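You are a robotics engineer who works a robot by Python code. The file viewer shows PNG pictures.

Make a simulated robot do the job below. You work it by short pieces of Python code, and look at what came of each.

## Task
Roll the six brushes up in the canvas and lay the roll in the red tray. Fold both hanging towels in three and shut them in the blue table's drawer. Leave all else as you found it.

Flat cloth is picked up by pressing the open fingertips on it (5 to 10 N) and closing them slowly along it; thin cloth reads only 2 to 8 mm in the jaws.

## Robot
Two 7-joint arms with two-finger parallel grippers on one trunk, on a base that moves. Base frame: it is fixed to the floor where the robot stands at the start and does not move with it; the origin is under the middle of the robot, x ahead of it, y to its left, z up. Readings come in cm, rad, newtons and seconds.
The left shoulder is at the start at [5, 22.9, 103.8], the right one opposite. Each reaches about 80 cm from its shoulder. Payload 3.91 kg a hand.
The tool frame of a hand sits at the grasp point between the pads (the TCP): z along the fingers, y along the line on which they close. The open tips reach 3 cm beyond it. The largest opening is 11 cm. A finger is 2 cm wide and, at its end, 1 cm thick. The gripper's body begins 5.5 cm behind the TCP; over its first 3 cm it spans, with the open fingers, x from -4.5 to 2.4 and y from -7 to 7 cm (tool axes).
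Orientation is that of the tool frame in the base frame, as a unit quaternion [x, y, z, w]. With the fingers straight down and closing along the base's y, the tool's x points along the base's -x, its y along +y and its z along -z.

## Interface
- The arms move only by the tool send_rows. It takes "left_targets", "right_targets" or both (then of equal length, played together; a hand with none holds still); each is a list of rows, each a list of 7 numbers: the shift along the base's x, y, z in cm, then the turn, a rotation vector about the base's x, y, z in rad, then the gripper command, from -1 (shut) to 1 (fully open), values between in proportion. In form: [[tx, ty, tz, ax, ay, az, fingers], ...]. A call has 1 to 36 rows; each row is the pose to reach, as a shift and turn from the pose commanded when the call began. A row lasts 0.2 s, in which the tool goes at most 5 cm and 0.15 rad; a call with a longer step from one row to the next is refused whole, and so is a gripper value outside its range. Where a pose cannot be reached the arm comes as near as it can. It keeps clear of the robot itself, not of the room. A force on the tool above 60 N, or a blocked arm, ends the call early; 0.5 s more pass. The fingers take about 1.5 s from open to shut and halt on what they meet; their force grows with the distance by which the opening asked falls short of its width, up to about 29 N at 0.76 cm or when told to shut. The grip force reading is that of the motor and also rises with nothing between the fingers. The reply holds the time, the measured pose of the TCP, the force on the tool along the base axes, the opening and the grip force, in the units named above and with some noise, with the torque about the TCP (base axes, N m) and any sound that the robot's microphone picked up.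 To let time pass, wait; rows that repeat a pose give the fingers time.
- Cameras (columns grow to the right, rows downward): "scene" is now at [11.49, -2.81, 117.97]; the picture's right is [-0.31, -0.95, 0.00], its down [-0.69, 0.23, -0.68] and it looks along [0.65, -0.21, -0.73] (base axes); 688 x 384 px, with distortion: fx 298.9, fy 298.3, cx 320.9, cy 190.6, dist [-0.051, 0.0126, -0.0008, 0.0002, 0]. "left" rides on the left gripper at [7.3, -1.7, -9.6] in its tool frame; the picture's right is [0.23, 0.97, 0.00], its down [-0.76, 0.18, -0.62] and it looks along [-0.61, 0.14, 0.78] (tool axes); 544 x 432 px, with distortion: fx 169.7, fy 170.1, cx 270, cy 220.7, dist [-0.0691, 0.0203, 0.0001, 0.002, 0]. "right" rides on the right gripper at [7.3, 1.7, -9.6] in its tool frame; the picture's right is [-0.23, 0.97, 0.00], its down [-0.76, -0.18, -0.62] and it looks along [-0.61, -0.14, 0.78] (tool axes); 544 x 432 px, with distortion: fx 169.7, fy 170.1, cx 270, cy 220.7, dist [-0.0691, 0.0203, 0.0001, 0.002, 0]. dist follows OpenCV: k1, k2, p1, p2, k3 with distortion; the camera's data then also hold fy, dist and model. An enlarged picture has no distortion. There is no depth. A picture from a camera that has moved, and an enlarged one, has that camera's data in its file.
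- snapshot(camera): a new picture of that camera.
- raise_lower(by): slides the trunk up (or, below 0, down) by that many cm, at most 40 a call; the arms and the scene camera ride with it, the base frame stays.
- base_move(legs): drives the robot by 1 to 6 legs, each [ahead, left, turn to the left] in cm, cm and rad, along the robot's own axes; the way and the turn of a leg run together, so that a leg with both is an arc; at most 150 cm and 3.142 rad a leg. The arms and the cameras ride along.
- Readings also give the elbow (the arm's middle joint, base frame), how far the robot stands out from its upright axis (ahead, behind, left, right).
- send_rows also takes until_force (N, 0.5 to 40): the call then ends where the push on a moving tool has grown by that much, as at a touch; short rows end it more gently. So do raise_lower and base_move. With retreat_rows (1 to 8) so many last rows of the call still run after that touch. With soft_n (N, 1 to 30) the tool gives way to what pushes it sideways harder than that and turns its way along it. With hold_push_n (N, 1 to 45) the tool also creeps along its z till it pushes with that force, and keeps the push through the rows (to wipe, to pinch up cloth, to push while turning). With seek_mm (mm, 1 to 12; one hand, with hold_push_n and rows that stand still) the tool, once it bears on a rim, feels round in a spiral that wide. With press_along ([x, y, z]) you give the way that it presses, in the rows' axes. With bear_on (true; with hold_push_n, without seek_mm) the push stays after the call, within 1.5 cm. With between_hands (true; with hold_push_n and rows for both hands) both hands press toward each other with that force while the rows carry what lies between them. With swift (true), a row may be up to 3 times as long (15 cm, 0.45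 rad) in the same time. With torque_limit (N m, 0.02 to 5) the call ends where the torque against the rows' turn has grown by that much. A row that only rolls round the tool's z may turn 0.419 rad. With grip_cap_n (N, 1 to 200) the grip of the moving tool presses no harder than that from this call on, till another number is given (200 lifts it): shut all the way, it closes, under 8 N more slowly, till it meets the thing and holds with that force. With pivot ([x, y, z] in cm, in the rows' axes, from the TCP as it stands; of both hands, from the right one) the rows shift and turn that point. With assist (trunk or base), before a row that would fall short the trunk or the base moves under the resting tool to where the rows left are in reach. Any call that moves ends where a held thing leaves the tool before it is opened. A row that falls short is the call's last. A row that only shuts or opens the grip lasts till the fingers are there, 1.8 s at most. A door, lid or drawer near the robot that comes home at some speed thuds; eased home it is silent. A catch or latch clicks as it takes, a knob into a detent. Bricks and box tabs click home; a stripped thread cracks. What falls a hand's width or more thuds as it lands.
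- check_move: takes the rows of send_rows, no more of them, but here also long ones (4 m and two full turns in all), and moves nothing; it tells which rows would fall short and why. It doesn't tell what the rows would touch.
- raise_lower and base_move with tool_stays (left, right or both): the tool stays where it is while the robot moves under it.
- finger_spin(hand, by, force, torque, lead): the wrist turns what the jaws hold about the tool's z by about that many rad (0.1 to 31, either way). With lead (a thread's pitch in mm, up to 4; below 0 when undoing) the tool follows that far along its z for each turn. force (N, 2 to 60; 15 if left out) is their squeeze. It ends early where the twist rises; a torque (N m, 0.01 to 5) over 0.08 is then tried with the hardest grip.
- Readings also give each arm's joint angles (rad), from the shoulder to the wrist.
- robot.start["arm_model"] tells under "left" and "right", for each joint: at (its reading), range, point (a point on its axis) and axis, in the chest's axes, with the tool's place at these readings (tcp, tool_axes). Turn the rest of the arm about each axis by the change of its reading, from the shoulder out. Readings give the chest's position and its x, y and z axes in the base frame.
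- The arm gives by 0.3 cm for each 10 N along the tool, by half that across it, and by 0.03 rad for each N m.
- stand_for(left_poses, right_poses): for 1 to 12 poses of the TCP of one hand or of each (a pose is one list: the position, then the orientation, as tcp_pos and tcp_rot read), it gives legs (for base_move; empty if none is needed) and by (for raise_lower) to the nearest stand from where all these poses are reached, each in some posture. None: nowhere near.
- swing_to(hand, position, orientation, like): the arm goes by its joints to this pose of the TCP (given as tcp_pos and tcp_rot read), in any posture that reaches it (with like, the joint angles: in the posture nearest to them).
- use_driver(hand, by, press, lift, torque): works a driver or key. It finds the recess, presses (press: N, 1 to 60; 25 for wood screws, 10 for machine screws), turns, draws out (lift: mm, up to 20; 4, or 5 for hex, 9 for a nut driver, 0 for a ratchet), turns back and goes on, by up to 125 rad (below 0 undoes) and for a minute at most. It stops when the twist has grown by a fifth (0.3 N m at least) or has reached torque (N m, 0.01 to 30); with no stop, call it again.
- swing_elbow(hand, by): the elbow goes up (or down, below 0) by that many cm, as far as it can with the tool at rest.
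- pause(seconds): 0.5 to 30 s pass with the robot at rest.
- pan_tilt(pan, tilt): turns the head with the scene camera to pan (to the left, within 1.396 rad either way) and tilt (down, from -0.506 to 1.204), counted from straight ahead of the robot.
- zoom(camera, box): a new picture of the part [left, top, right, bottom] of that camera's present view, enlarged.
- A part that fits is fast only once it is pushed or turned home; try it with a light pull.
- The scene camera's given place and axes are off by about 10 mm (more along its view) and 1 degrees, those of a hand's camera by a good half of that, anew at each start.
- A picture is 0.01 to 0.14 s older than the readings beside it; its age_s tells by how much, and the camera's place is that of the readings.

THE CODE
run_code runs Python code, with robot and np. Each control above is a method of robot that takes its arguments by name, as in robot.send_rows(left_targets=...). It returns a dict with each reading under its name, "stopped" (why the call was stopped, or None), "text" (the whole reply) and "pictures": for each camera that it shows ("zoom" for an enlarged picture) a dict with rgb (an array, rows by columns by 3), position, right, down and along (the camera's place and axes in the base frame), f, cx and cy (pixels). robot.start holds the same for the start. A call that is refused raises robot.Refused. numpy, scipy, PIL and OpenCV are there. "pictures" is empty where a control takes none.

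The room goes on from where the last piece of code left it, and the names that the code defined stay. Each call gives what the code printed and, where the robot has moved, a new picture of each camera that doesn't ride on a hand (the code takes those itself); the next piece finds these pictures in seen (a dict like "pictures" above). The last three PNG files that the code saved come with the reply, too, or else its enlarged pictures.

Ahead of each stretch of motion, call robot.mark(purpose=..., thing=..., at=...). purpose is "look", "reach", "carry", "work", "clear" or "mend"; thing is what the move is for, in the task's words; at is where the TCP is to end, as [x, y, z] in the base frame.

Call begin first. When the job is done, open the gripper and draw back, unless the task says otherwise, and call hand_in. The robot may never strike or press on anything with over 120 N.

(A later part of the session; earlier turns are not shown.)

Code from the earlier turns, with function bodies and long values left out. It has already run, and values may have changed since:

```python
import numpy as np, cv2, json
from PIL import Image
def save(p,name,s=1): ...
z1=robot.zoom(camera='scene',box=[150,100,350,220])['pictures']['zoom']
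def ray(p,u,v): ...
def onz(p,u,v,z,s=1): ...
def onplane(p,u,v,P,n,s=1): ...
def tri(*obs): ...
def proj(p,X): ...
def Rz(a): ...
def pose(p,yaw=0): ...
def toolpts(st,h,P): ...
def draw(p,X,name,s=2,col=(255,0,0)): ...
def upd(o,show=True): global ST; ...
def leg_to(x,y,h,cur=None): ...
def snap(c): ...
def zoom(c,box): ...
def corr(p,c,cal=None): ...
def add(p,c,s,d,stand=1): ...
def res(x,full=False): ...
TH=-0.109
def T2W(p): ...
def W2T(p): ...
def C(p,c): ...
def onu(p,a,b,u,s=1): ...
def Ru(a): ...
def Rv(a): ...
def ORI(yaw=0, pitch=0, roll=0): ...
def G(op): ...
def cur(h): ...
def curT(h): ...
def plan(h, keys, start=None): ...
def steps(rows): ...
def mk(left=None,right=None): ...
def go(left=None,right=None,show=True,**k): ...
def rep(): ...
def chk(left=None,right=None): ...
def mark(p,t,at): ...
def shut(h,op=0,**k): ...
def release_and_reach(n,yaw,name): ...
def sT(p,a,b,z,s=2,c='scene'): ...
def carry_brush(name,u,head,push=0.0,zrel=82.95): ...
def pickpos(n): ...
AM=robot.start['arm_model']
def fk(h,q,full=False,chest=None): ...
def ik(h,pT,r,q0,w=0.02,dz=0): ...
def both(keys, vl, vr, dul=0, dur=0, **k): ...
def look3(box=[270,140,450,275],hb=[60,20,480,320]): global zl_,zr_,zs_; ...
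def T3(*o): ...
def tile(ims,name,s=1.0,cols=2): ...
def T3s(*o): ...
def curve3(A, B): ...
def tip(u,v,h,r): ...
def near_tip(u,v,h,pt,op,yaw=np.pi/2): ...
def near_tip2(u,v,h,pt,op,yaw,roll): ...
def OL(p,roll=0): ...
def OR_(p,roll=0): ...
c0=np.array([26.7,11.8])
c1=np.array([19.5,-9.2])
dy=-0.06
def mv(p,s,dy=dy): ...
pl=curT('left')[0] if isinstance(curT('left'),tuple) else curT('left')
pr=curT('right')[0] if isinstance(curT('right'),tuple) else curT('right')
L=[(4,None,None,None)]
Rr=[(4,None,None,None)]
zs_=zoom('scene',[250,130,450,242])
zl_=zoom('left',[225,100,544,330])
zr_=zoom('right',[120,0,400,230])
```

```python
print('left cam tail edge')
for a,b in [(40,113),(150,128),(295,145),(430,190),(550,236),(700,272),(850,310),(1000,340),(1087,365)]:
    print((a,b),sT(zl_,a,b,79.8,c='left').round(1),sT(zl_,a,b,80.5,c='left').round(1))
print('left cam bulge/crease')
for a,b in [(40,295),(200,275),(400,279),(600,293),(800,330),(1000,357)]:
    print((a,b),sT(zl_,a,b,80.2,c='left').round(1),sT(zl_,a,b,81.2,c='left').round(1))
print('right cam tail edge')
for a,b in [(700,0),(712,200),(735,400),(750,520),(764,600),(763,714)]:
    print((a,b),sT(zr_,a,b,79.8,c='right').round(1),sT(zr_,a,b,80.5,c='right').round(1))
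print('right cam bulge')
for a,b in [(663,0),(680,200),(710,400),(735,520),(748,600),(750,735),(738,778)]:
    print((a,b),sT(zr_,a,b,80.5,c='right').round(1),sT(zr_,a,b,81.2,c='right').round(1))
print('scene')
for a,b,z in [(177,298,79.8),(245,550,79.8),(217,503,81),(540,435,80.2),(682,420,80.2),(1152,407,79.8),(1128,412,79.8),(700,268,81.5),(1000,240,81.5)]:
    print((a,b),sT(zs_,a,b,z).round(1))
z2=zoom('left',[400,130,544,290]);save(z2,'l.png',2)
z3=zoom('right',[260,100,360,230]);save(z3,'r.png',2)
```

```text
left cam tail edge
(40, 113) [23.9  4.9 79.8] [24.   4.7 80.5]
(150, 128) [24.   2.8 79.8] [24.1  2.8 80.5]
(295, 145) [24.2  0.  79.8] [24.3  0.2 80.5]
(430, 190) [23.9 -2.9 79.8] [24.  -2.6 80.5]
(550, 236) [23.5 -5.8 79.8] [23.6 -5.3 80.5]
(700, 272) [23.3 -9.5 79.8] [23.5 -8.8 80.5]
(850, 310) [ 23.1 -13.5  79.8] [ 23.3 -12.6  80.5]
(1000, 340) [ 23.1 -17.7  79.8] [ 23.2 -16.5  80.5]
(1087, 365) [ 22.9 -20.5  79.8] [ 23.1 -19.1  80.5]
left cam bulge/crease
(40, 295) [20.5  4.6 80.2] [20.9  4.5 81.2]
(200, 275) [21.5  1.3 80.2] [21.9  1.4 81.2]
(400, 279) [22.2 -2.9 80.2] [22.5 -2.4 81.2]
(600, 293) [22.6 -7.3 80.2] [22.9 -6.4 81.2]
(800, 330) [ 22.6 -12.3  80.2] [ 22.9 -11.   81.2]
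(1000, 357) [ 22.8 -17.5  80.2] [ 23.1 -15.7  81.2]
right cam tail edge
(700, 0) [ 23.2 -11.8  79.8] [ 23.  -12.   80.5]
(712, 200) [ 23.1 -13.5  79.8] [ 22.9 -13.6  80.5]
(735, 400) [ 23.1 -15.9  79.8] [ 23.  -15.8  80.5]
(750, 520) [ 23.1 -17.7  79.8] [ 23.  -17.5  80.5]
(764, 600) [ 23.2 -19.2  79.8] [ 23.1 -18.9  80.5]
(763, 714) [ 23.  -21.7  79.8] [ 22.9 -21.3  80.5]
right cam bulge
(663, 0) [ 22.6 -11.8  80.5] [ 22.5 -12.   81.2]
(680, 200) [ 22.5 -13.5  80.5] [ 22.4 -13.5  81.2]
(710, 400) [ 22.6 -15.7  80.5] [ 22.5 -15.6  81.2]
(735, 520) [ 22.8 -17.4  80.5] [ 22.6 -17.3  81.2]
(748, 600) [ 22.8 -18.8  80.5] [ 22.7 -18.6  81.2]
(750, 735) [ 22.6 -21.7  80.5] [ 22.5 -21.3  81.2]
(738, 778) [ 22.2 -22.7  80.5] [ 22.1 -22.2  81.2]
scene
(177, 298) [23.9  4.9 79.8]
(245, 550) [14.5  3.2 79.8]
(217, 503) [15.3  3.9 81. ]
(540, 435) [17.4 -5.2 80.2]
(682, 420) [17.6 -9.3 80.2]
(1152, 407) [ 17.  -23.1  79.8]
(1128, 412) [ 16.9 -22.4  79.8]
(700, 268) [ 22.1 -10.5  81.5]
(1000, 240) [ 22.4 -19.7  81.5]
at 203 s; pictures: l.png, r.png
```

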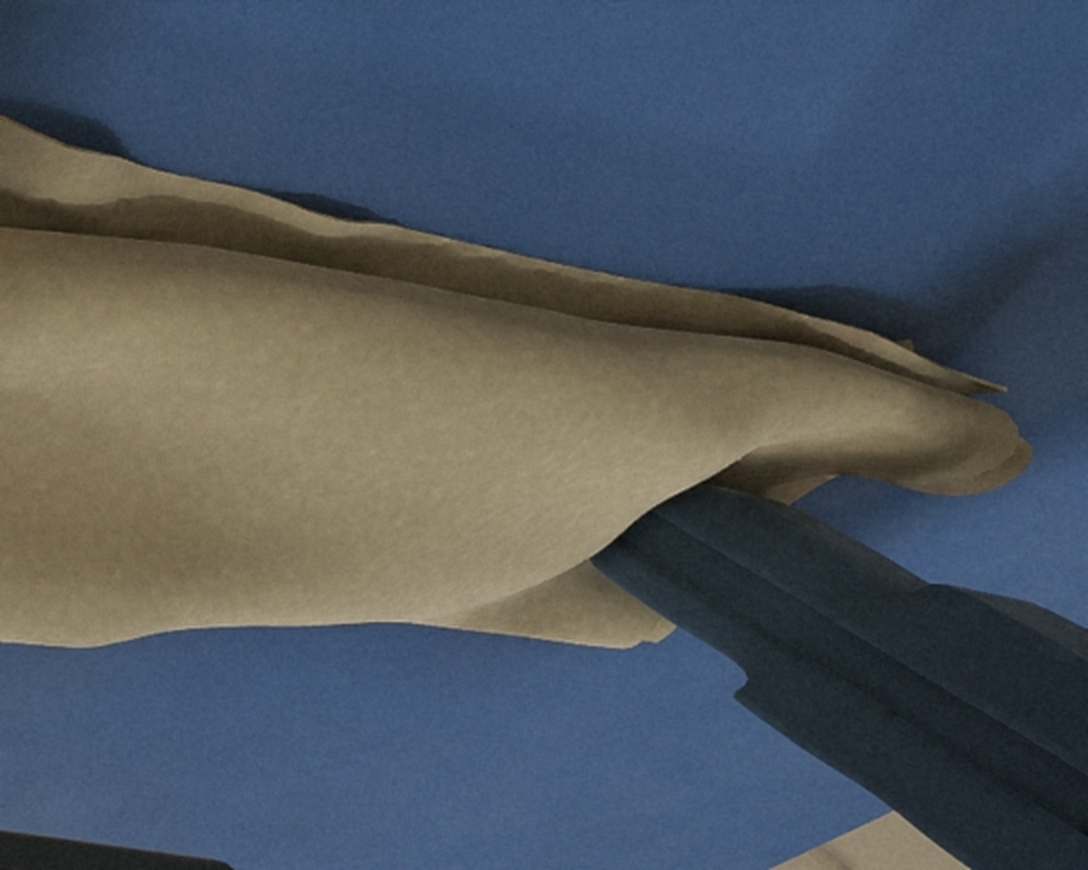

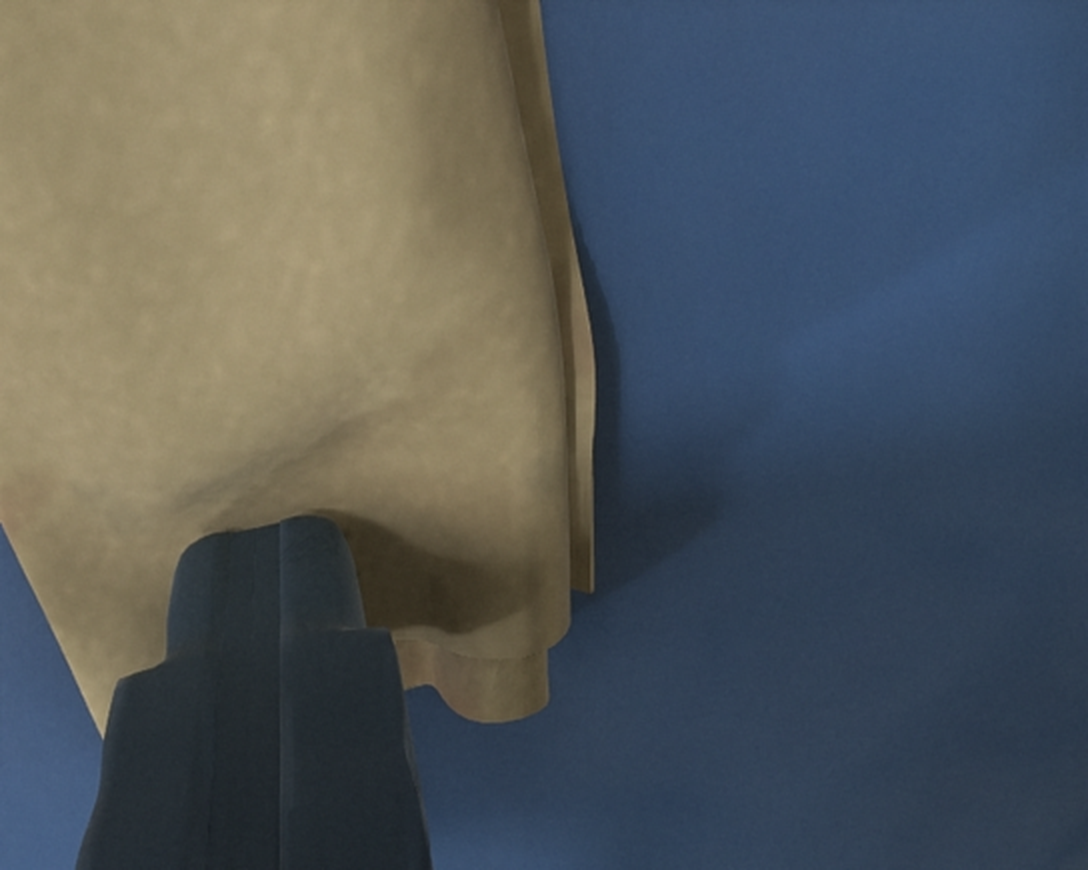

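```python
op=3.4
p1,r1=near_tip2(23.6,-16.0,2.6,0.06,op,-np.pi/2,0)
p2,_=near_tip2(23.6,-16.0,0.1,0.06,op,-np.pi/2,0)
print(p1,p2)
mark('mend','canvas flap',p2)
pr=curT('right')
go(right=[(3,pr+[0.3,0,3.2],None,None),(5,p1,r1,op),(4,p2,None,None)])
zr_=zoom('right',[170,60,420,260]);save(zr_,'r.png',2)
zl_=zoom('left',[400,130,544,290]);save(zl_,'l.png',2)
```

```text
[ 25.12 -16.    85.6 ] [ 25.12 -16.    83.1 ]
t 205.8 stopped: None chest z 111.7
  left T [18.63  2.04 82.96] F [0.63 0.67 1.6 ] open 0.0 grip 22.7 q [ 1.63  0.17 -1.98  1.43 -1.45  1.19  1.19]
  right T [ 25.14 -15.98  83.11] F [-0.27 -0.33  3.7 ] open 3.34 grip 0.0 q [ 1.19  0.55 -1.29  1.4  -1.94  1.55 -0.78]
at 206 s; pictures: scene, r.png, l.png
```

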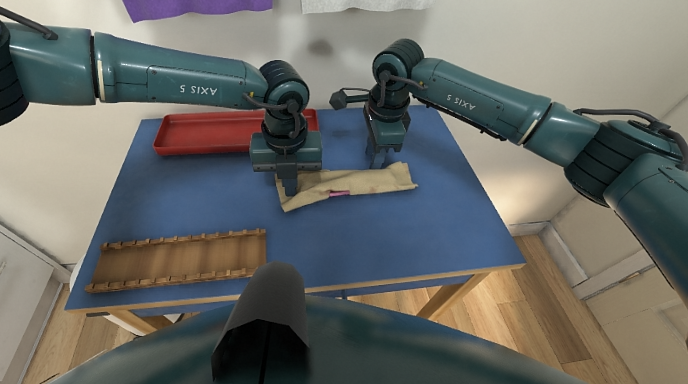

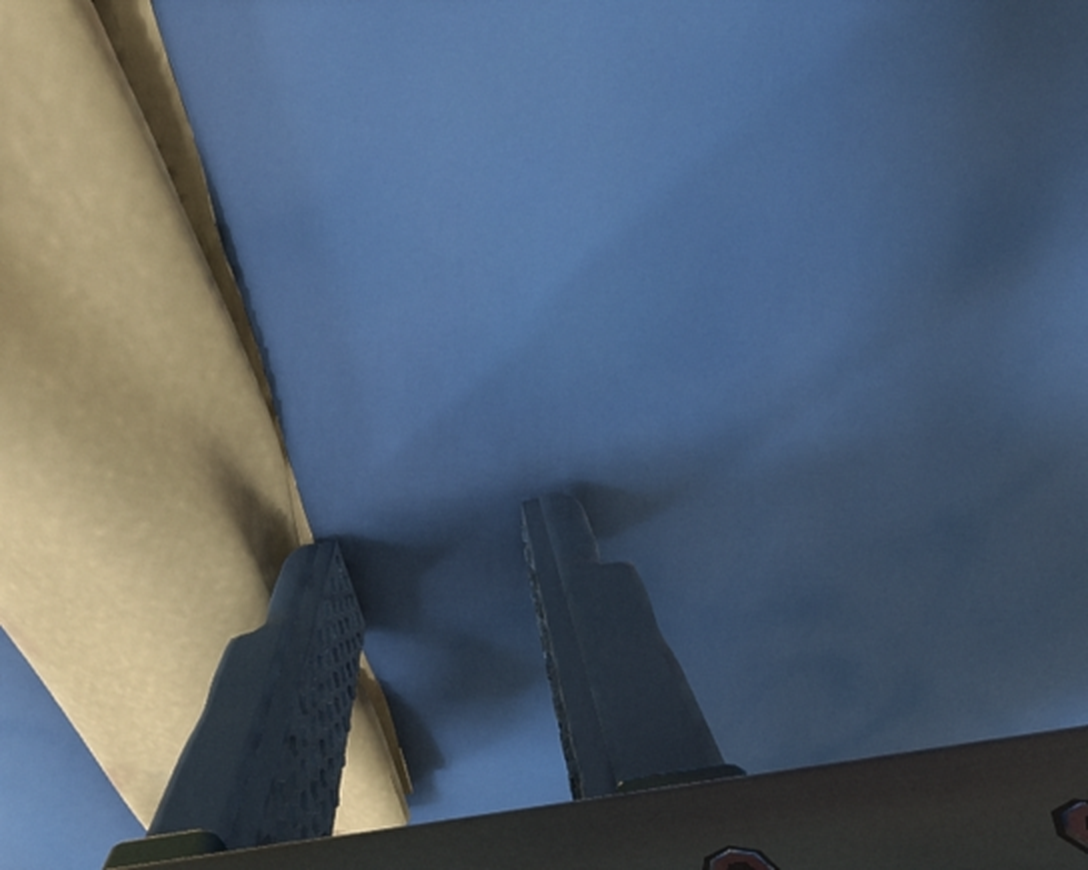

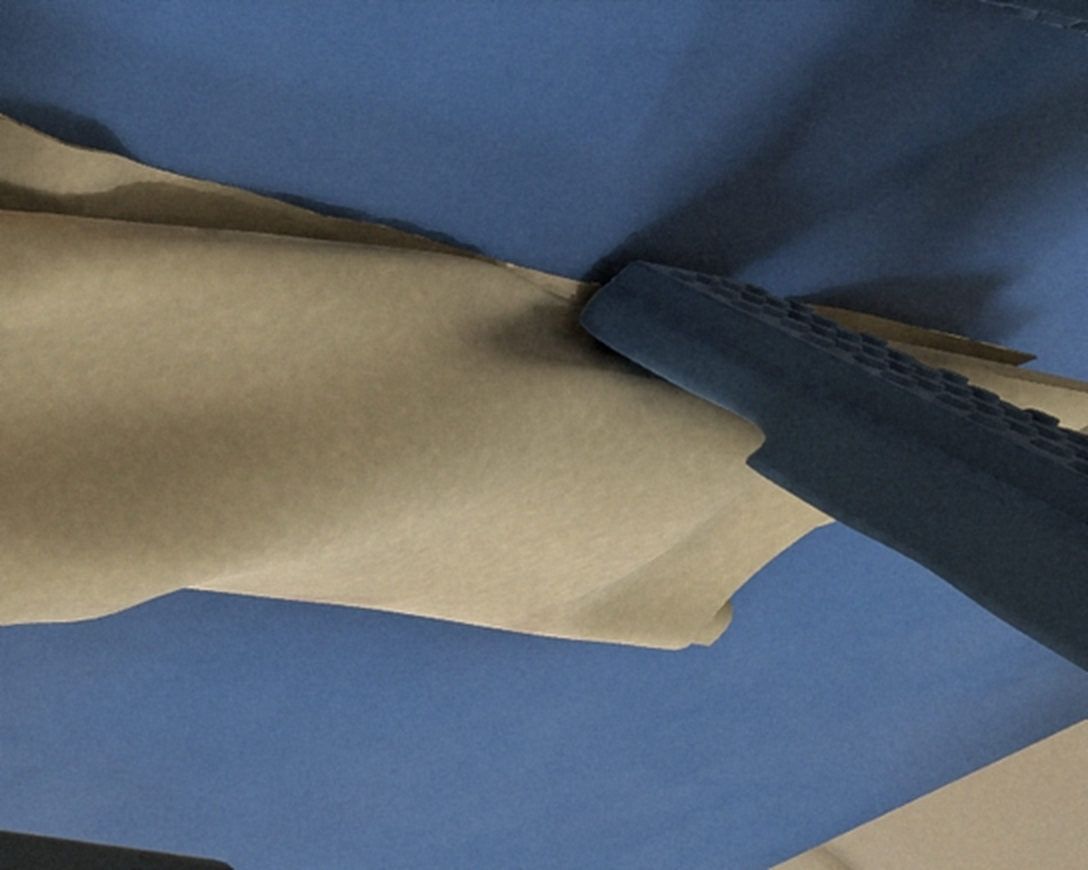

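```python
pr=curT('right')
go(right=[(6,pr+[2.2,-0.3,0],None,None)],hold_push_n=3)
zr_=zoom('right',[150,60,400,260]);save(zr_,'r.png',2)
zl_=zoom('left',[380,100,544,290]);save(zl_,'l.png',2)
zs_=zoom('scene',[260,140,440,240]);save(zs_,'s.png',2)
```

```text
t 207.6 stopped: None chest z 111.7
  left T [18.63  2.04 82.95] F [0.54 0.56 2.6 ] open 0.0 grip 22.7 q [ 1.63  0.17 -1.98  1.44 -1.45  1.19  1.19]
  right T [ 27.29 -16.28  83.05] F [-1.05  0.39  2.8 ] open 3.38 grip 0.1 q [ 1.22  0.5  -1.29  1.28 -1.94  1.54 -0.85]
at 208 s; pictures: scene, r.png, l.png, s.png
```

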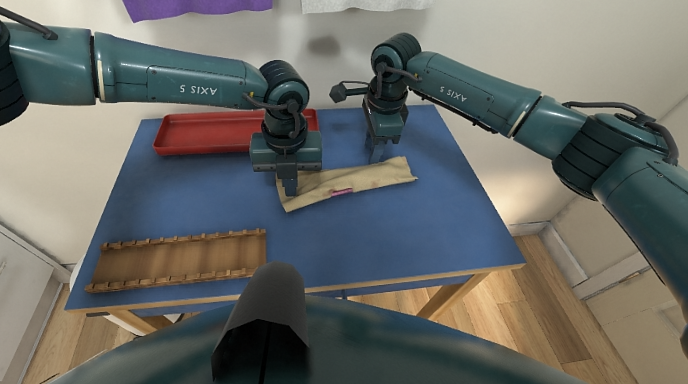

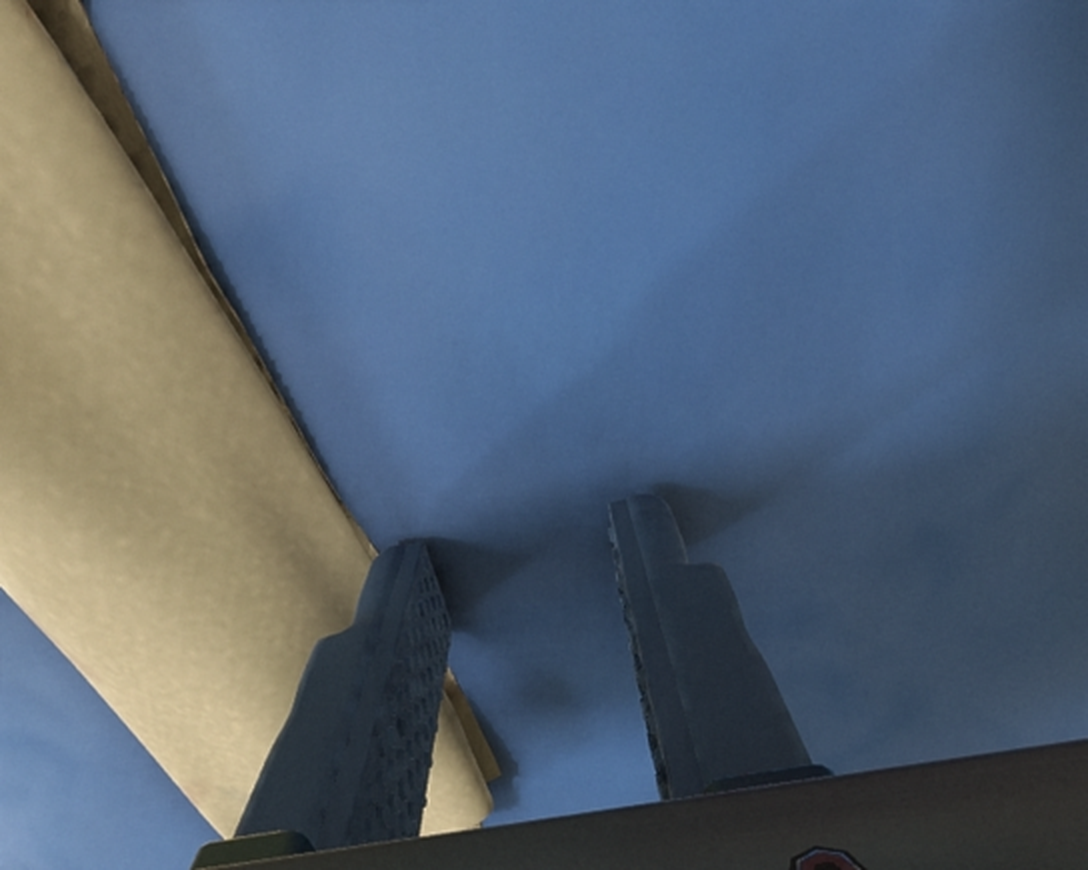

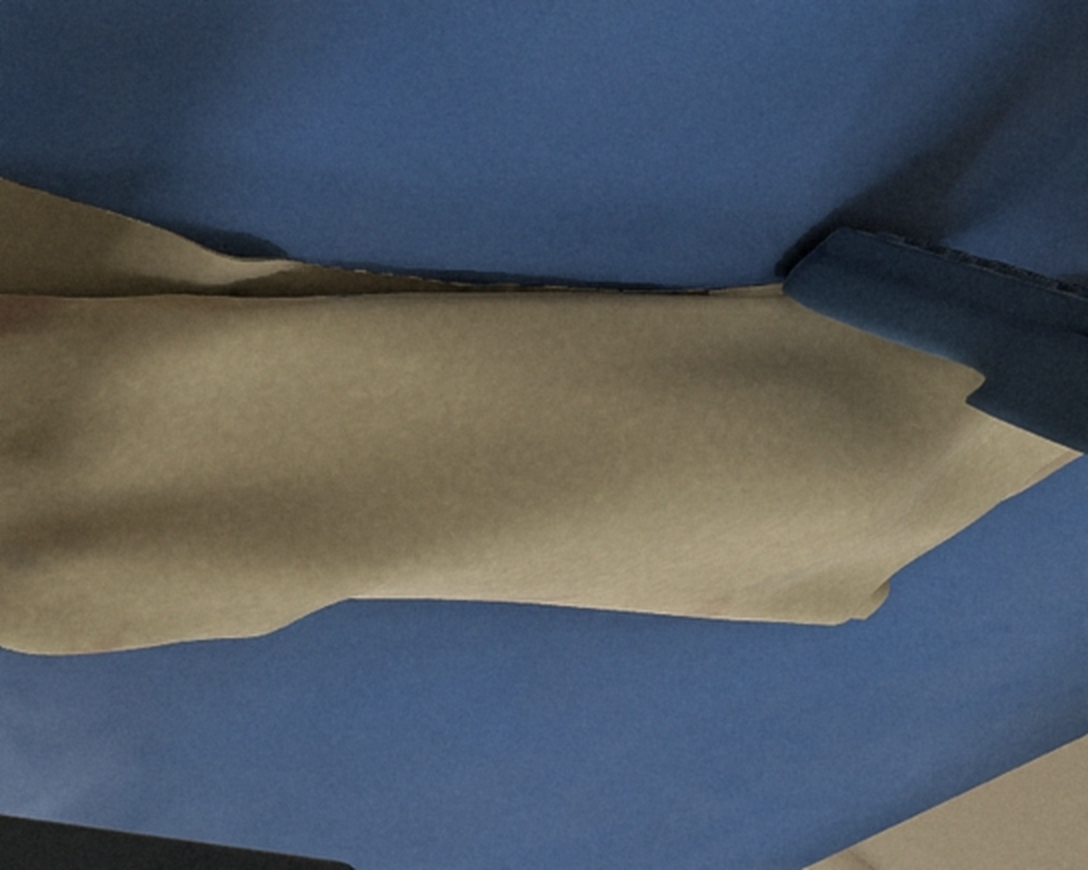

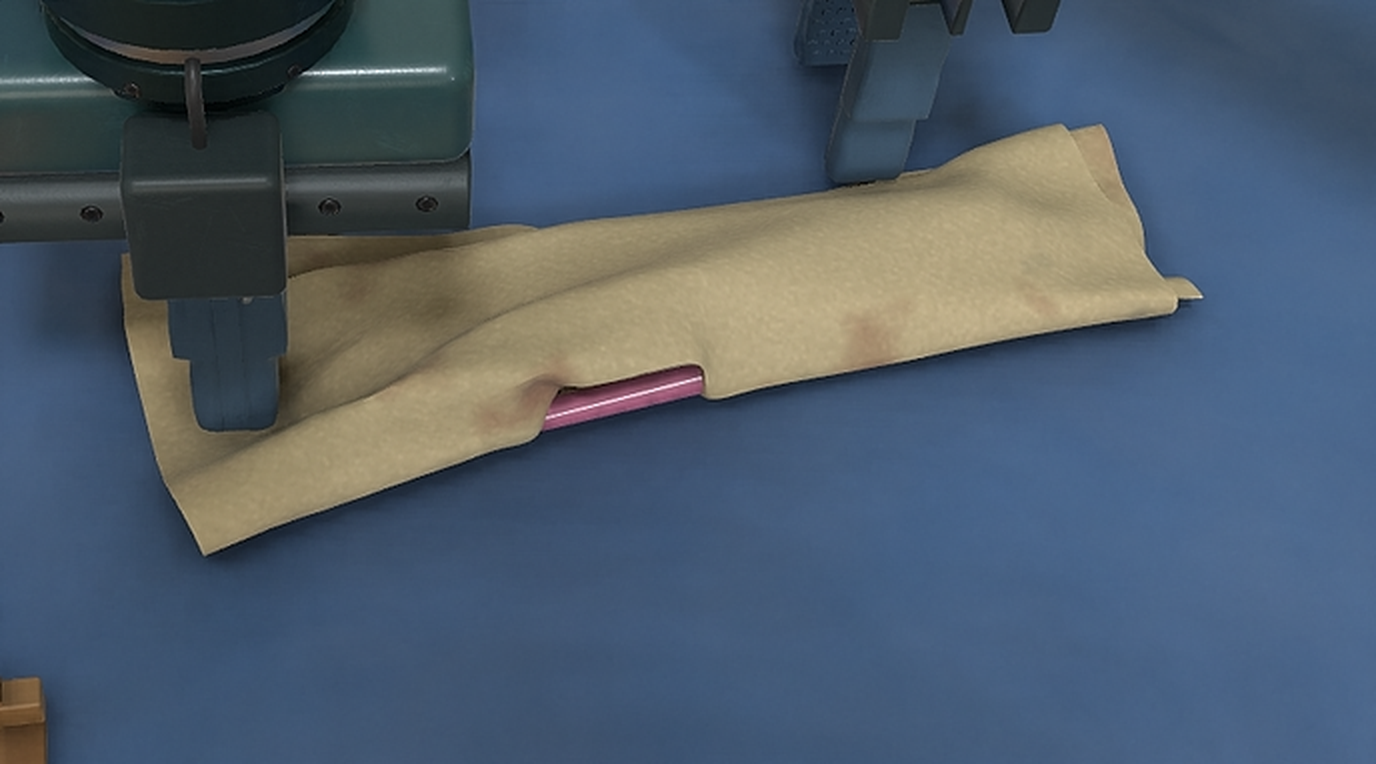

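```python
z4=zoom('scene',[315,172,375,206]);save(z4,'s.png',2)
for a,b in [(545,420),(703,380)]:
    print(sT(zs_,a,b,80.1).round(2),sT(zs_,a,b,80.5).round(2))
for a,b in [(205,553),(535,440),(715,398),(1175,312),(1203,297),(1103,126)]:
    print(sT(zs_,a,b,79.8).round(2))
for h in('left','right'): print(np.round(AM[h]['range'],2).tolist())
```

```text
[17.14 -5.76 80.1 ] [16.83 -5.69 80.5 ]
[18.04 -9.96 80.1 ] [17.72 -9.85 80.5 ]
[14.13  2.9  79.8 ]
[16.76 -5.47 79.8 ]
[ 17.66 -10.23  79.8 ]
[ 19.38 -22.97  79.8 ]
[ 19.82 -23.89  79.8 ]
[ 26.39 -23.1   79.8 ]
[[-1.15, 2.97], [-0.4, 2.57], [-2.57, 2.57], [0.03, 2.51], [-2.86, 2.86], [-2.01, 2.01], [-3.0, 3.0]]
[[-1.15, 2.97], [-0.4, 2.57], [-2.57, 2.57], [0.03, 2.51], [-2.86, 2.86], [-2.01, 2.01], [-3.0, 3.0]]
at 208 s; pictures: s.png
```

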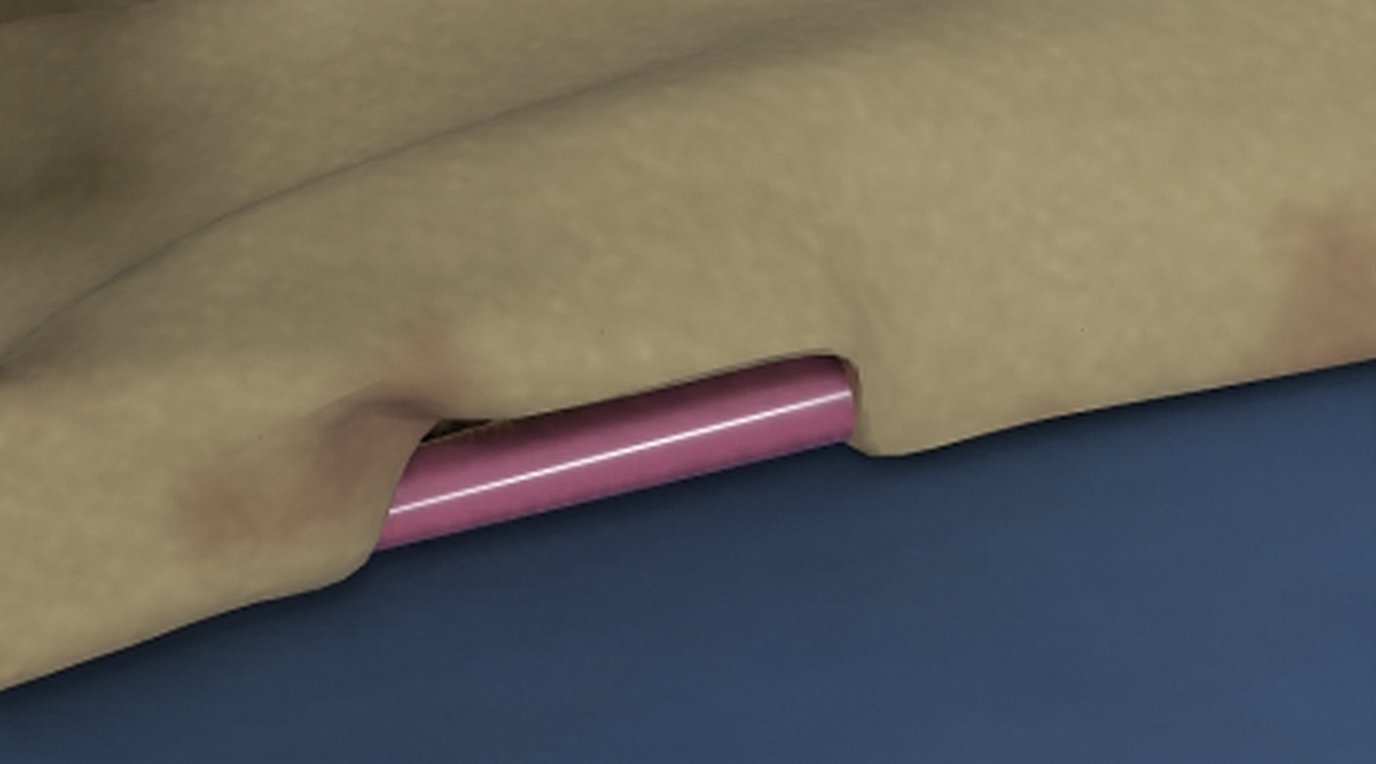

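```python
import os,glob
pics={k:v for k,v in globals().items() if isinstance(v,dict) and 'rgb' in v}
print({k:v['rgb'].shape[:2] for k,v in pics.items()})
print(glob.glob('*.png'))
ks=list(pics)
W_=344
ims=[]
from PIL import ImageDraw
for k in ks:
    im=Image.fromarray(pics[k]['rgb']).resize((W_,220));ImageDraw.Draw(im).text((3,3),k,fill=(255,255,0));ims.append(im)
n=len(ims);cols=5;sheet=Image.new('RGB',(cols*W_,220*((n+cols-1)//cols)))
for i,im in enumerate(ims): sheet.paste(im,((i%cols)*W_,(i//cols)*220))
sheet.save('sheet.png')
```

```text
{'l': (432, 544), 'r': (432, 544), 'S1': (384, 688), 'S2': (384, 688), 'S0': (384, 688), 'S3': (384, 688), 'z1': (382, 688), 'z2': (435, 544), 'L0': (432, 544), 'R0': (432, 544), 'zl': (435, 544), 'z3': (435, 544), 'L1': (432, 544), 'R1': (432, 544), 'S4': (384, 688), 'za': (382, 688), 'zb': (382, 688), 'zc': (435, 544), 'zd': (382, 688), 'ze': (435, 544), 'zf': (435, 544), 'zdc': (382, 688), 'zec': (435, 544), 'S5': (384, 688), 'S5c': (384, 688), 'S4c': (384, 688), 'zt1': (382, 688), 'zt2': (382, 688), 'zac': (382, 688), 'zcc': (435, 544), 'Lp': (432, 544), 'zz': (382, 688), 'Lz': (435, 544), 'Rz_': (435, 544), 'zl_': (435, 544), 'zr_': (435, 544), 'zs_': (382, 688), 'zA': (435, 544), 'zB': (435, 544), 'zC': (382, 688), 'zD': (382, 688), 'zE': (435, 544), 'zs2': (382, 688), 'zr2': (435, 544), 'zs3': (382, 688), 'zl2': (435, 544), 'z4': (382, 688)}
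['za.png', 'r.png', 'l2.png', 'a.png', 'c.png', 's.png', 'zf.png', 's2.png', 'z1.png', 'l.png', 'z.png', 'ze.png', 'zd.png', 'z2.png', 'zl.png', 'zc.png', 'zb.png', 'b.png']
at 208 s; pictures: none, as the robot has not moved
```

View /workspace/sheet.png

```text
The path /workspace/sheet.png does not exist. Please provide a valid path.
```

```python
print(os.getcwd())
sheet.save('sheet2.png');save(z1,'a.png',2)
```

```text
/workdir/runs/start0
at 208 s; pictures: a.png
```

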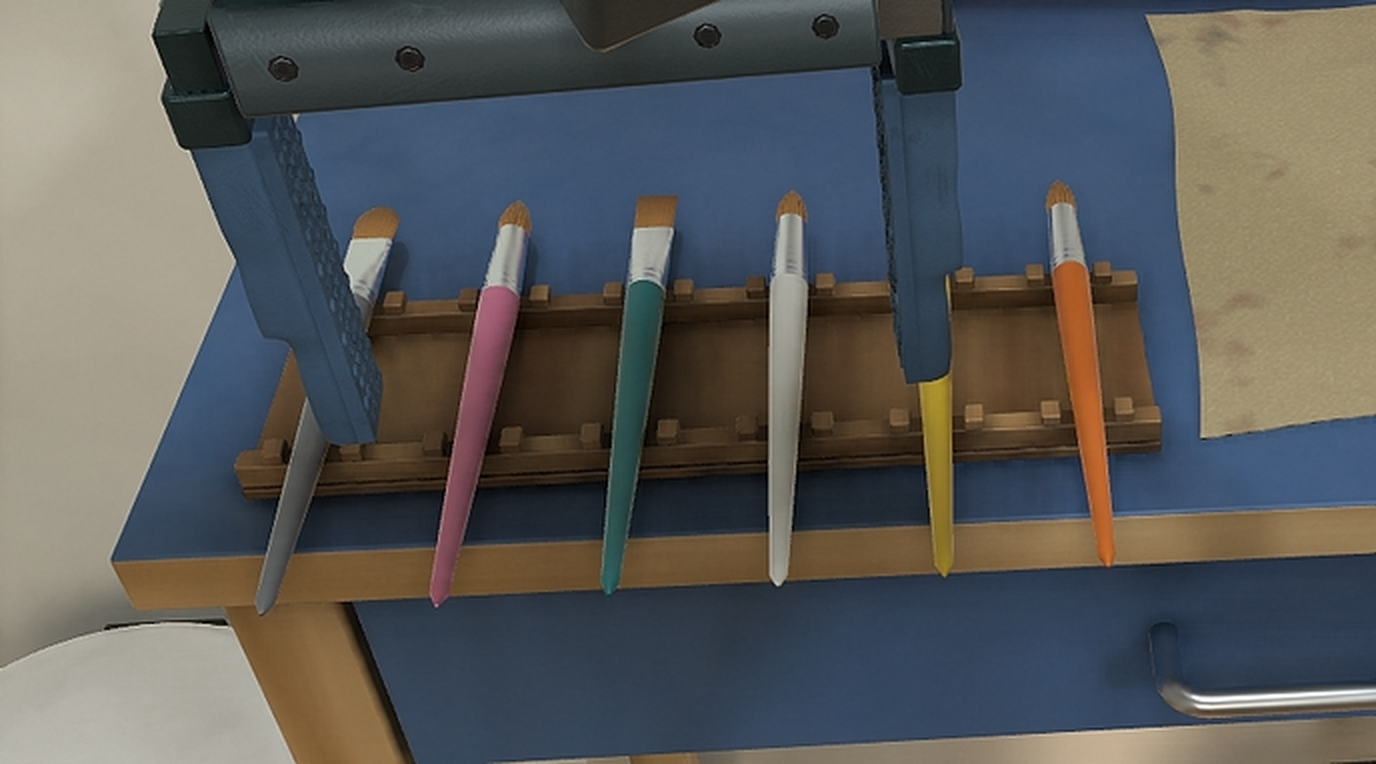

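```python
def axT(r,a): return Rz(-TH).apply(r.apply(a))
def apex(u,v,h,r):
    x=axT(r,[1,0,0]);x=x*(-np.sign(x[2]))   # toward the lower corner
    c=np.array([u,v,h])-0.85*x
    return tip(*c,r)
yb=0.21;rb=Rz(yb)*ORI(-np.pi/2,0,0.6)
db=np.array([np.sin(yb),-np.cos(yb),0]);nb=np.array([np.cos(yb),np.sin(yb),0])
g0=np.array([17.05,-5.74,0])+1.3*db
opb=1.9
c=g0-(opb/2-0.5)*nb
pA=apex(c[0],c[1],2.6,rb);pB=apex(c[0],c[1],0.0,rb)
pr=curT('right')
Rr=[(3,pr+[0.3,0,3.6],None,None),(9,pA,rb,opb)]
print(pA,pB);chk(None,Rr+[(4,pB,None,None)])
```

```text
[17.09 -8.08 85.46] [17.09 -8.08 82.86]
right_targets 16 (np.float64(2.22), np.float64(0.072))
every row is in reach
at 208 s; pictures: scene
```

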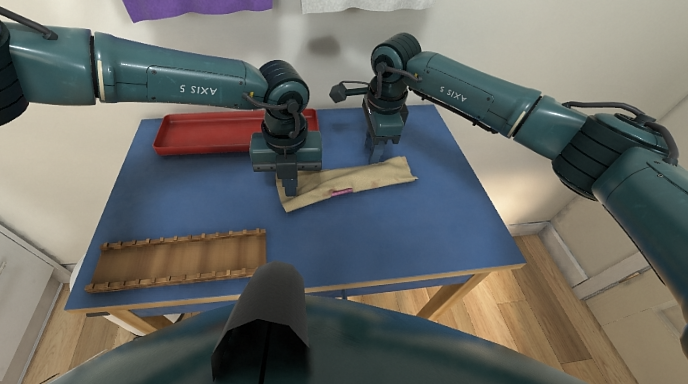

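```python
mark('mend','pink brush',pB)
Rr=[(3,pr+[0.3,0,3.6],None,None),(5,[21.5,-13.5,86.6],Rz(0.14)*ORI(-np.pi/2,0,0.42),2.5),(5,pA,rb,opb)]
go(None,Rr)
zr_=zoom('right',[190,130,350,258]);save(zr_,'r.png',2)
zs_=zoom('scene',[290,150,400,212]);save(zs_,'s.png',2)
zl_=zoom('left',[380,170,544,300]);save(zl_,'l.png',2)
```

```text
t 210.6 stopped: None chest z 111.7
  left T [18.64  2.04 82.95] F [0.34 0.54 2.7 ] open 0.0 grip 23.0 q [ 1.63  0.17 -1.98  1.44 -1.45  1.19  1.19]
  right T [17.11 -8.09 85.4 ] F [ 0.01 -0.1  -0.2 ] open 2.07 grip 0.1 q [ 0.98  0.67 -1.07  1.64 -1.52  1.36 -1.  ]
at 211 s; pictures: scene, r.png, s.png, l.png
```

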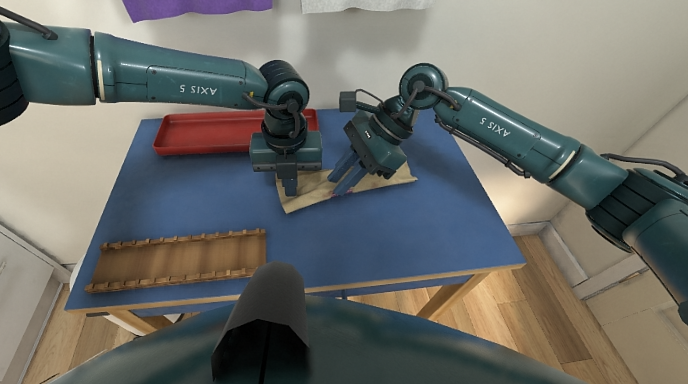

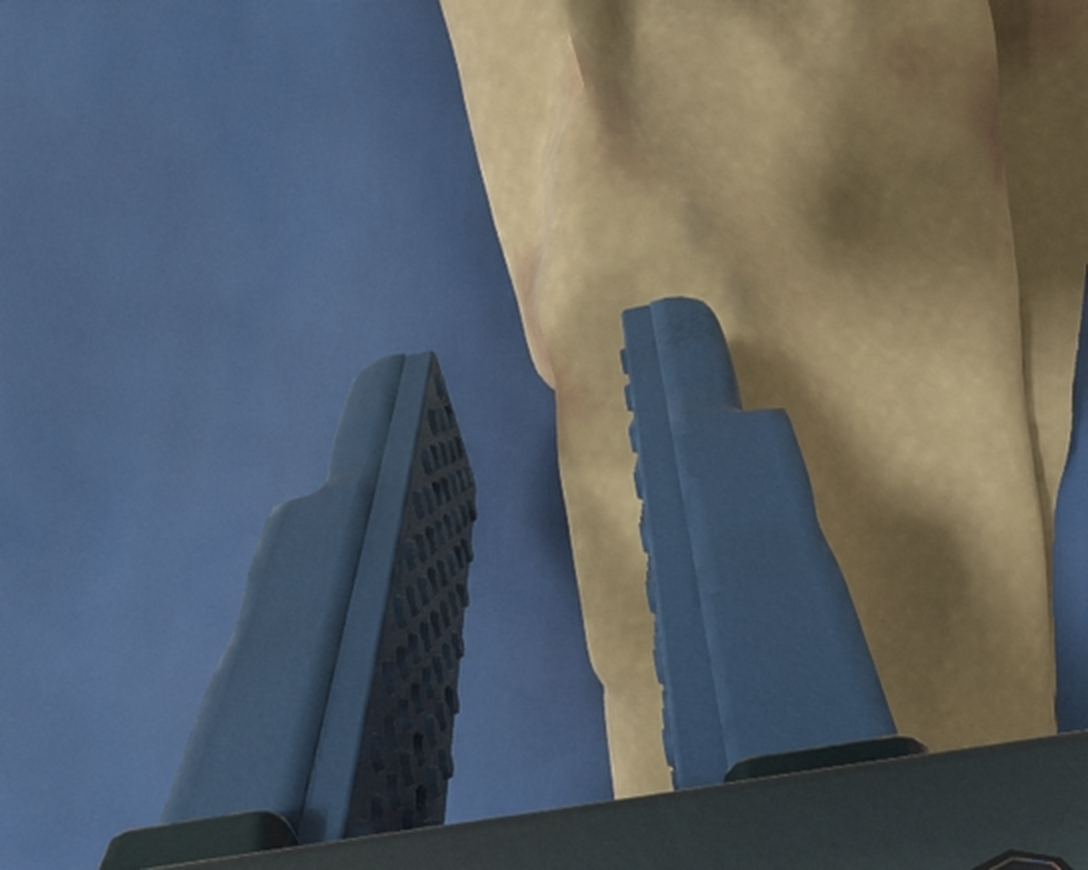

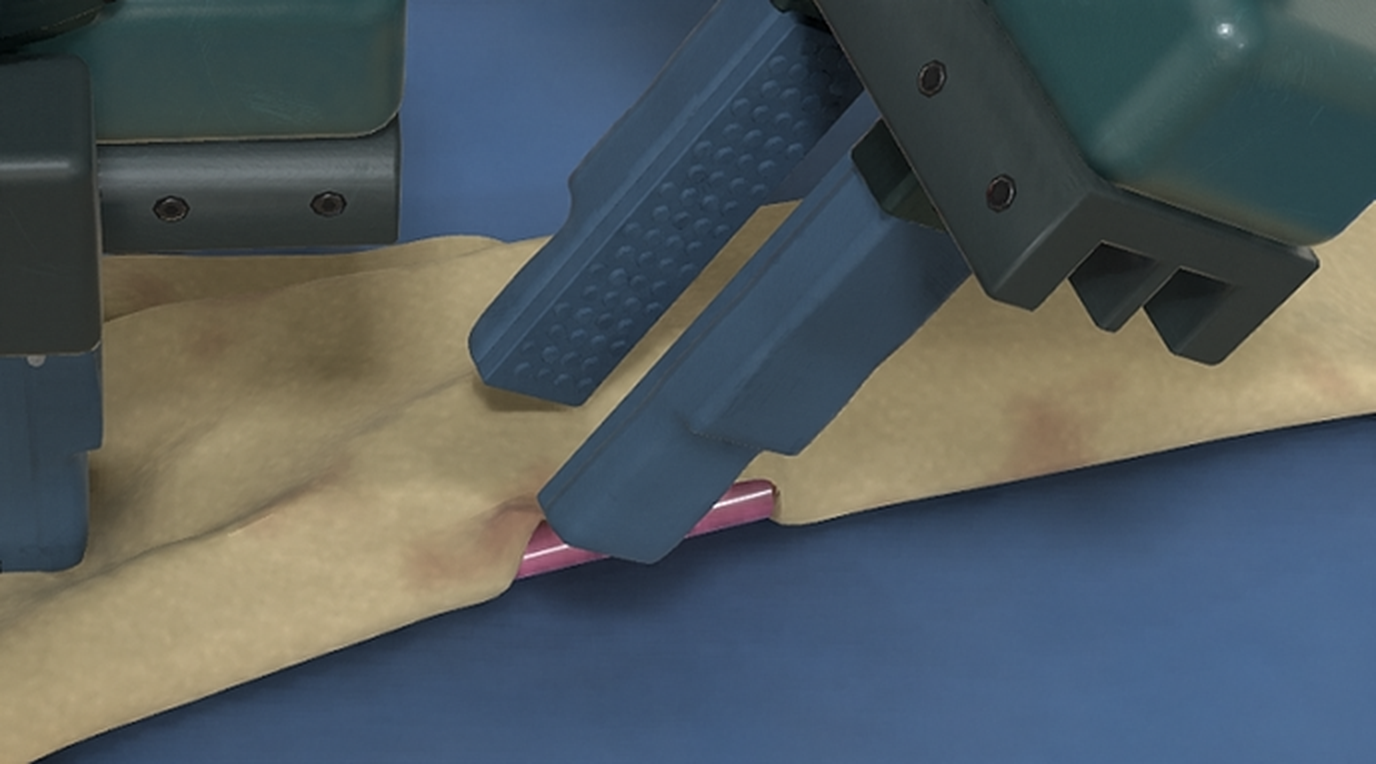

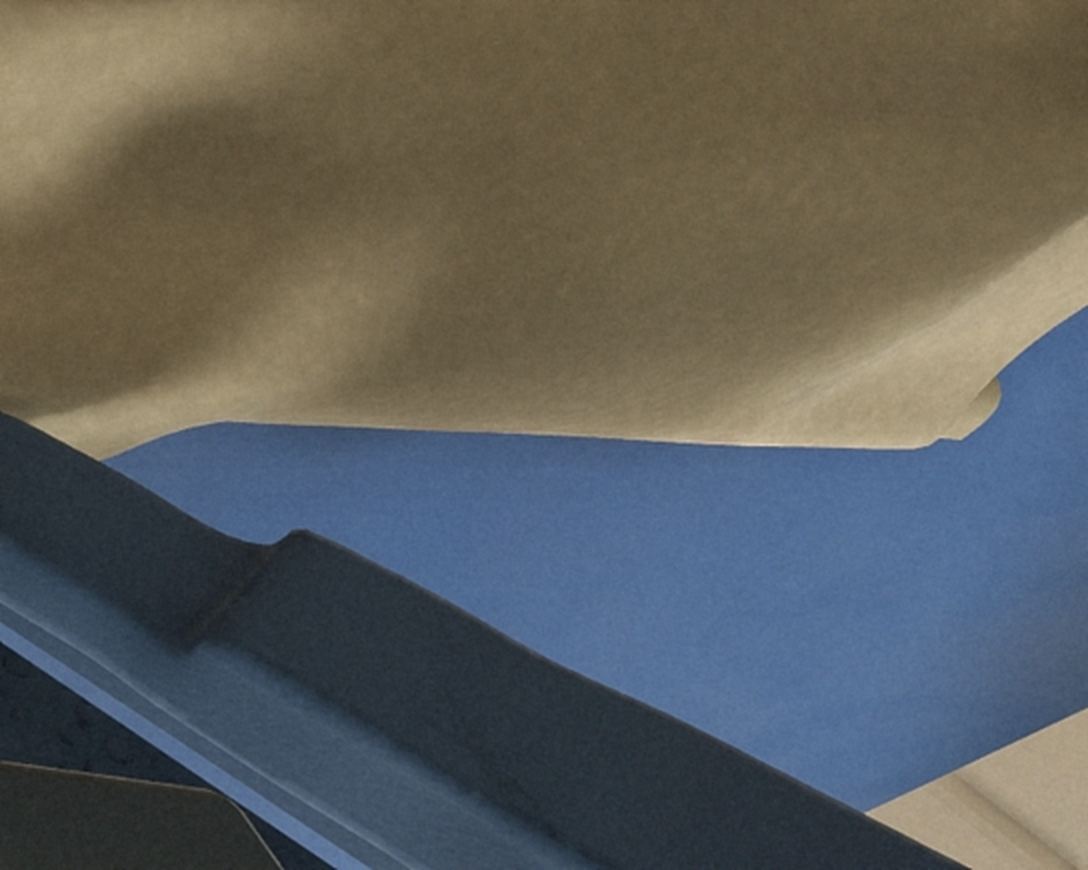

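```python
opb=2.0
def bp(s,h,along=0,op=None):
    op=op or opb
    c=g0+along*db+(s-op/2)*nb
    return apex(c[0],c[1],h,rb)
go(None,[(3,bp(-1.7,2.5),None,None),(3,bp(-1.7,1.0),None,None),(4,bp(-0.6,1.0),None,None)])
def look_p():
    global zr_,zs_
    zr_=zoom('right',[200,140,360,268]);save(zr_,'r.png',2)
    zs_=zoom('scene',[290,150,430,228]);save(zs_,'s.png',2)
look_p()
```

```text
t 212.8 stopped: None chest z 111.7
  left T [18.64  2.04 82.95] F [0.34 0.54 2.9 ] open 0.0 grip 23.2 q [ 1.63  0.17 -1.98  1.44 -1.45  1.19  1.19]
  right T [15.96 -8.35 83.85] F [-0.42  0.16 -0.1 ] open 2.07 grip 0.0 q [ 0.94  0.69 -1.08  1.67 -1.54  1.32 -1.01]
at 213 s; pictures: scene, r.png, s.png
```

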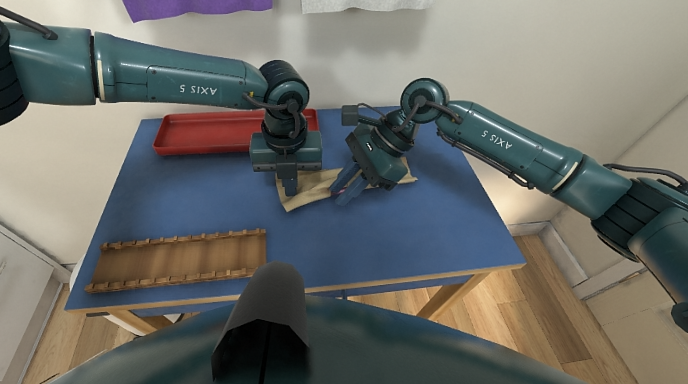

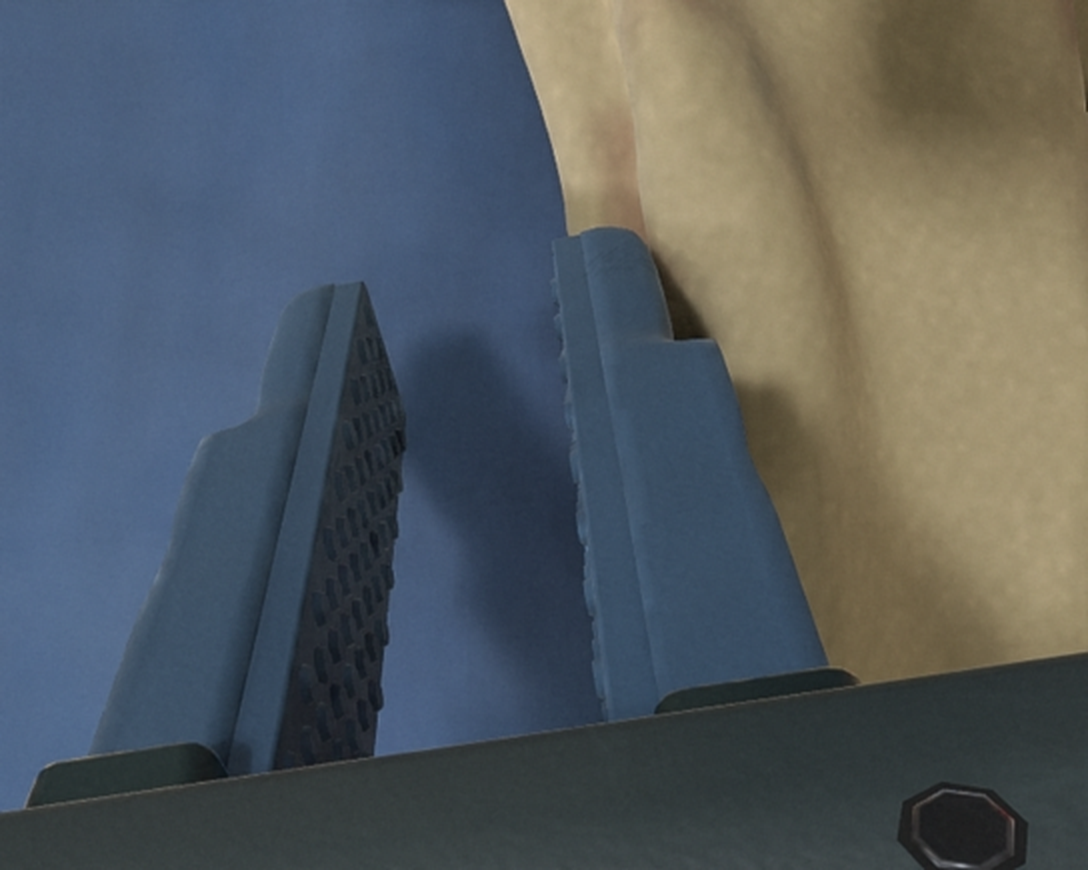

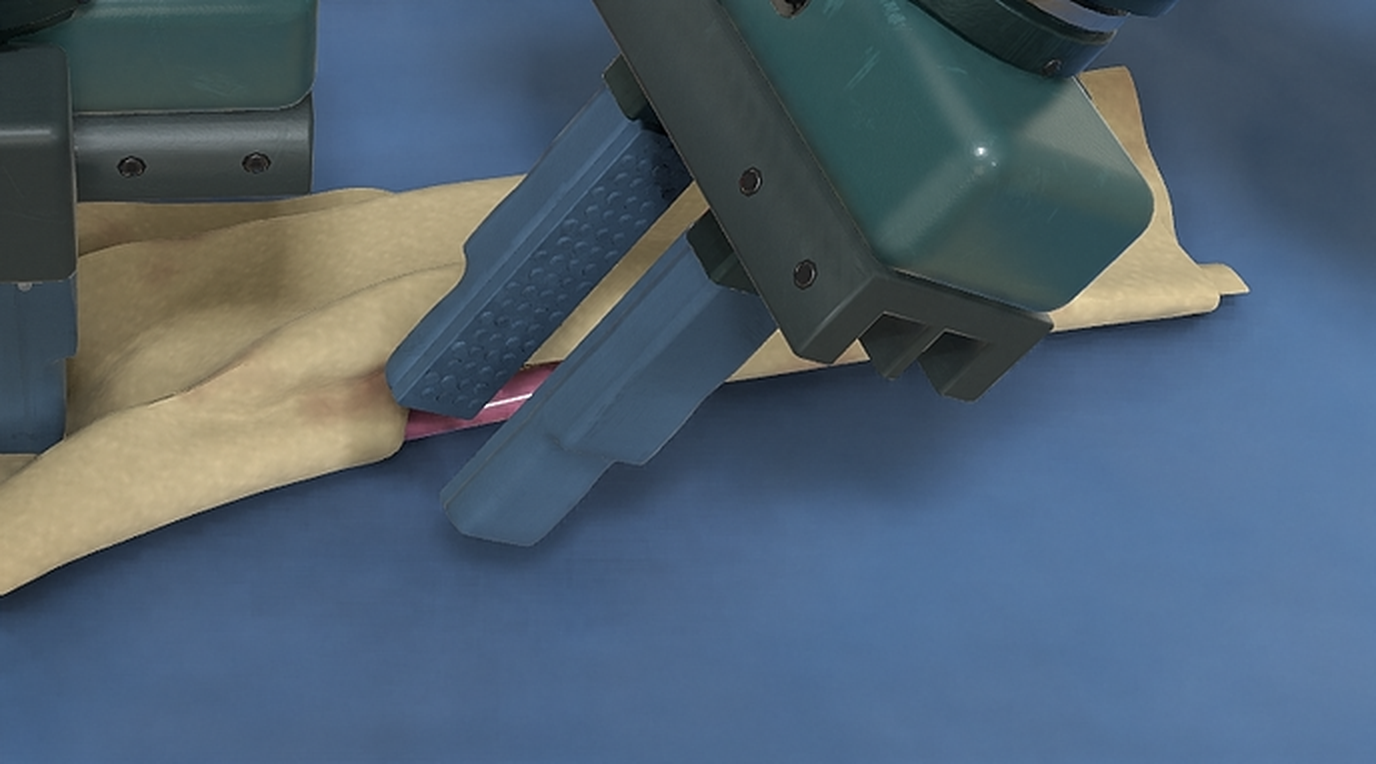

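```python
for a,b in [(407,424),(500,399),(545,384)]:
    p=sT(zs_,a,b,80.15);print(p.round(2),'off',((p-g0)@nb).round(2),'along',((p-g0)@db).round(2))
print(sT(zs_,1250,292,79.8).round(2), sT(zs_,472,419,80.75).round(2))
z4=zoom('scene',[315,172,375,206]);save(z4,'s.png',2)
```

```text
[17.51 -5.78 80.15] off 0.44 along -1.17
[17.96 -7.7  80.15] off 0.48 along 0.8
[18.25 -8.65 80.15] off 0.57 along 1.8
[ 19.57 -23.74  79.8 ] [17.04 -6.95 80.75]
at 213 s; pictures: s.png
```

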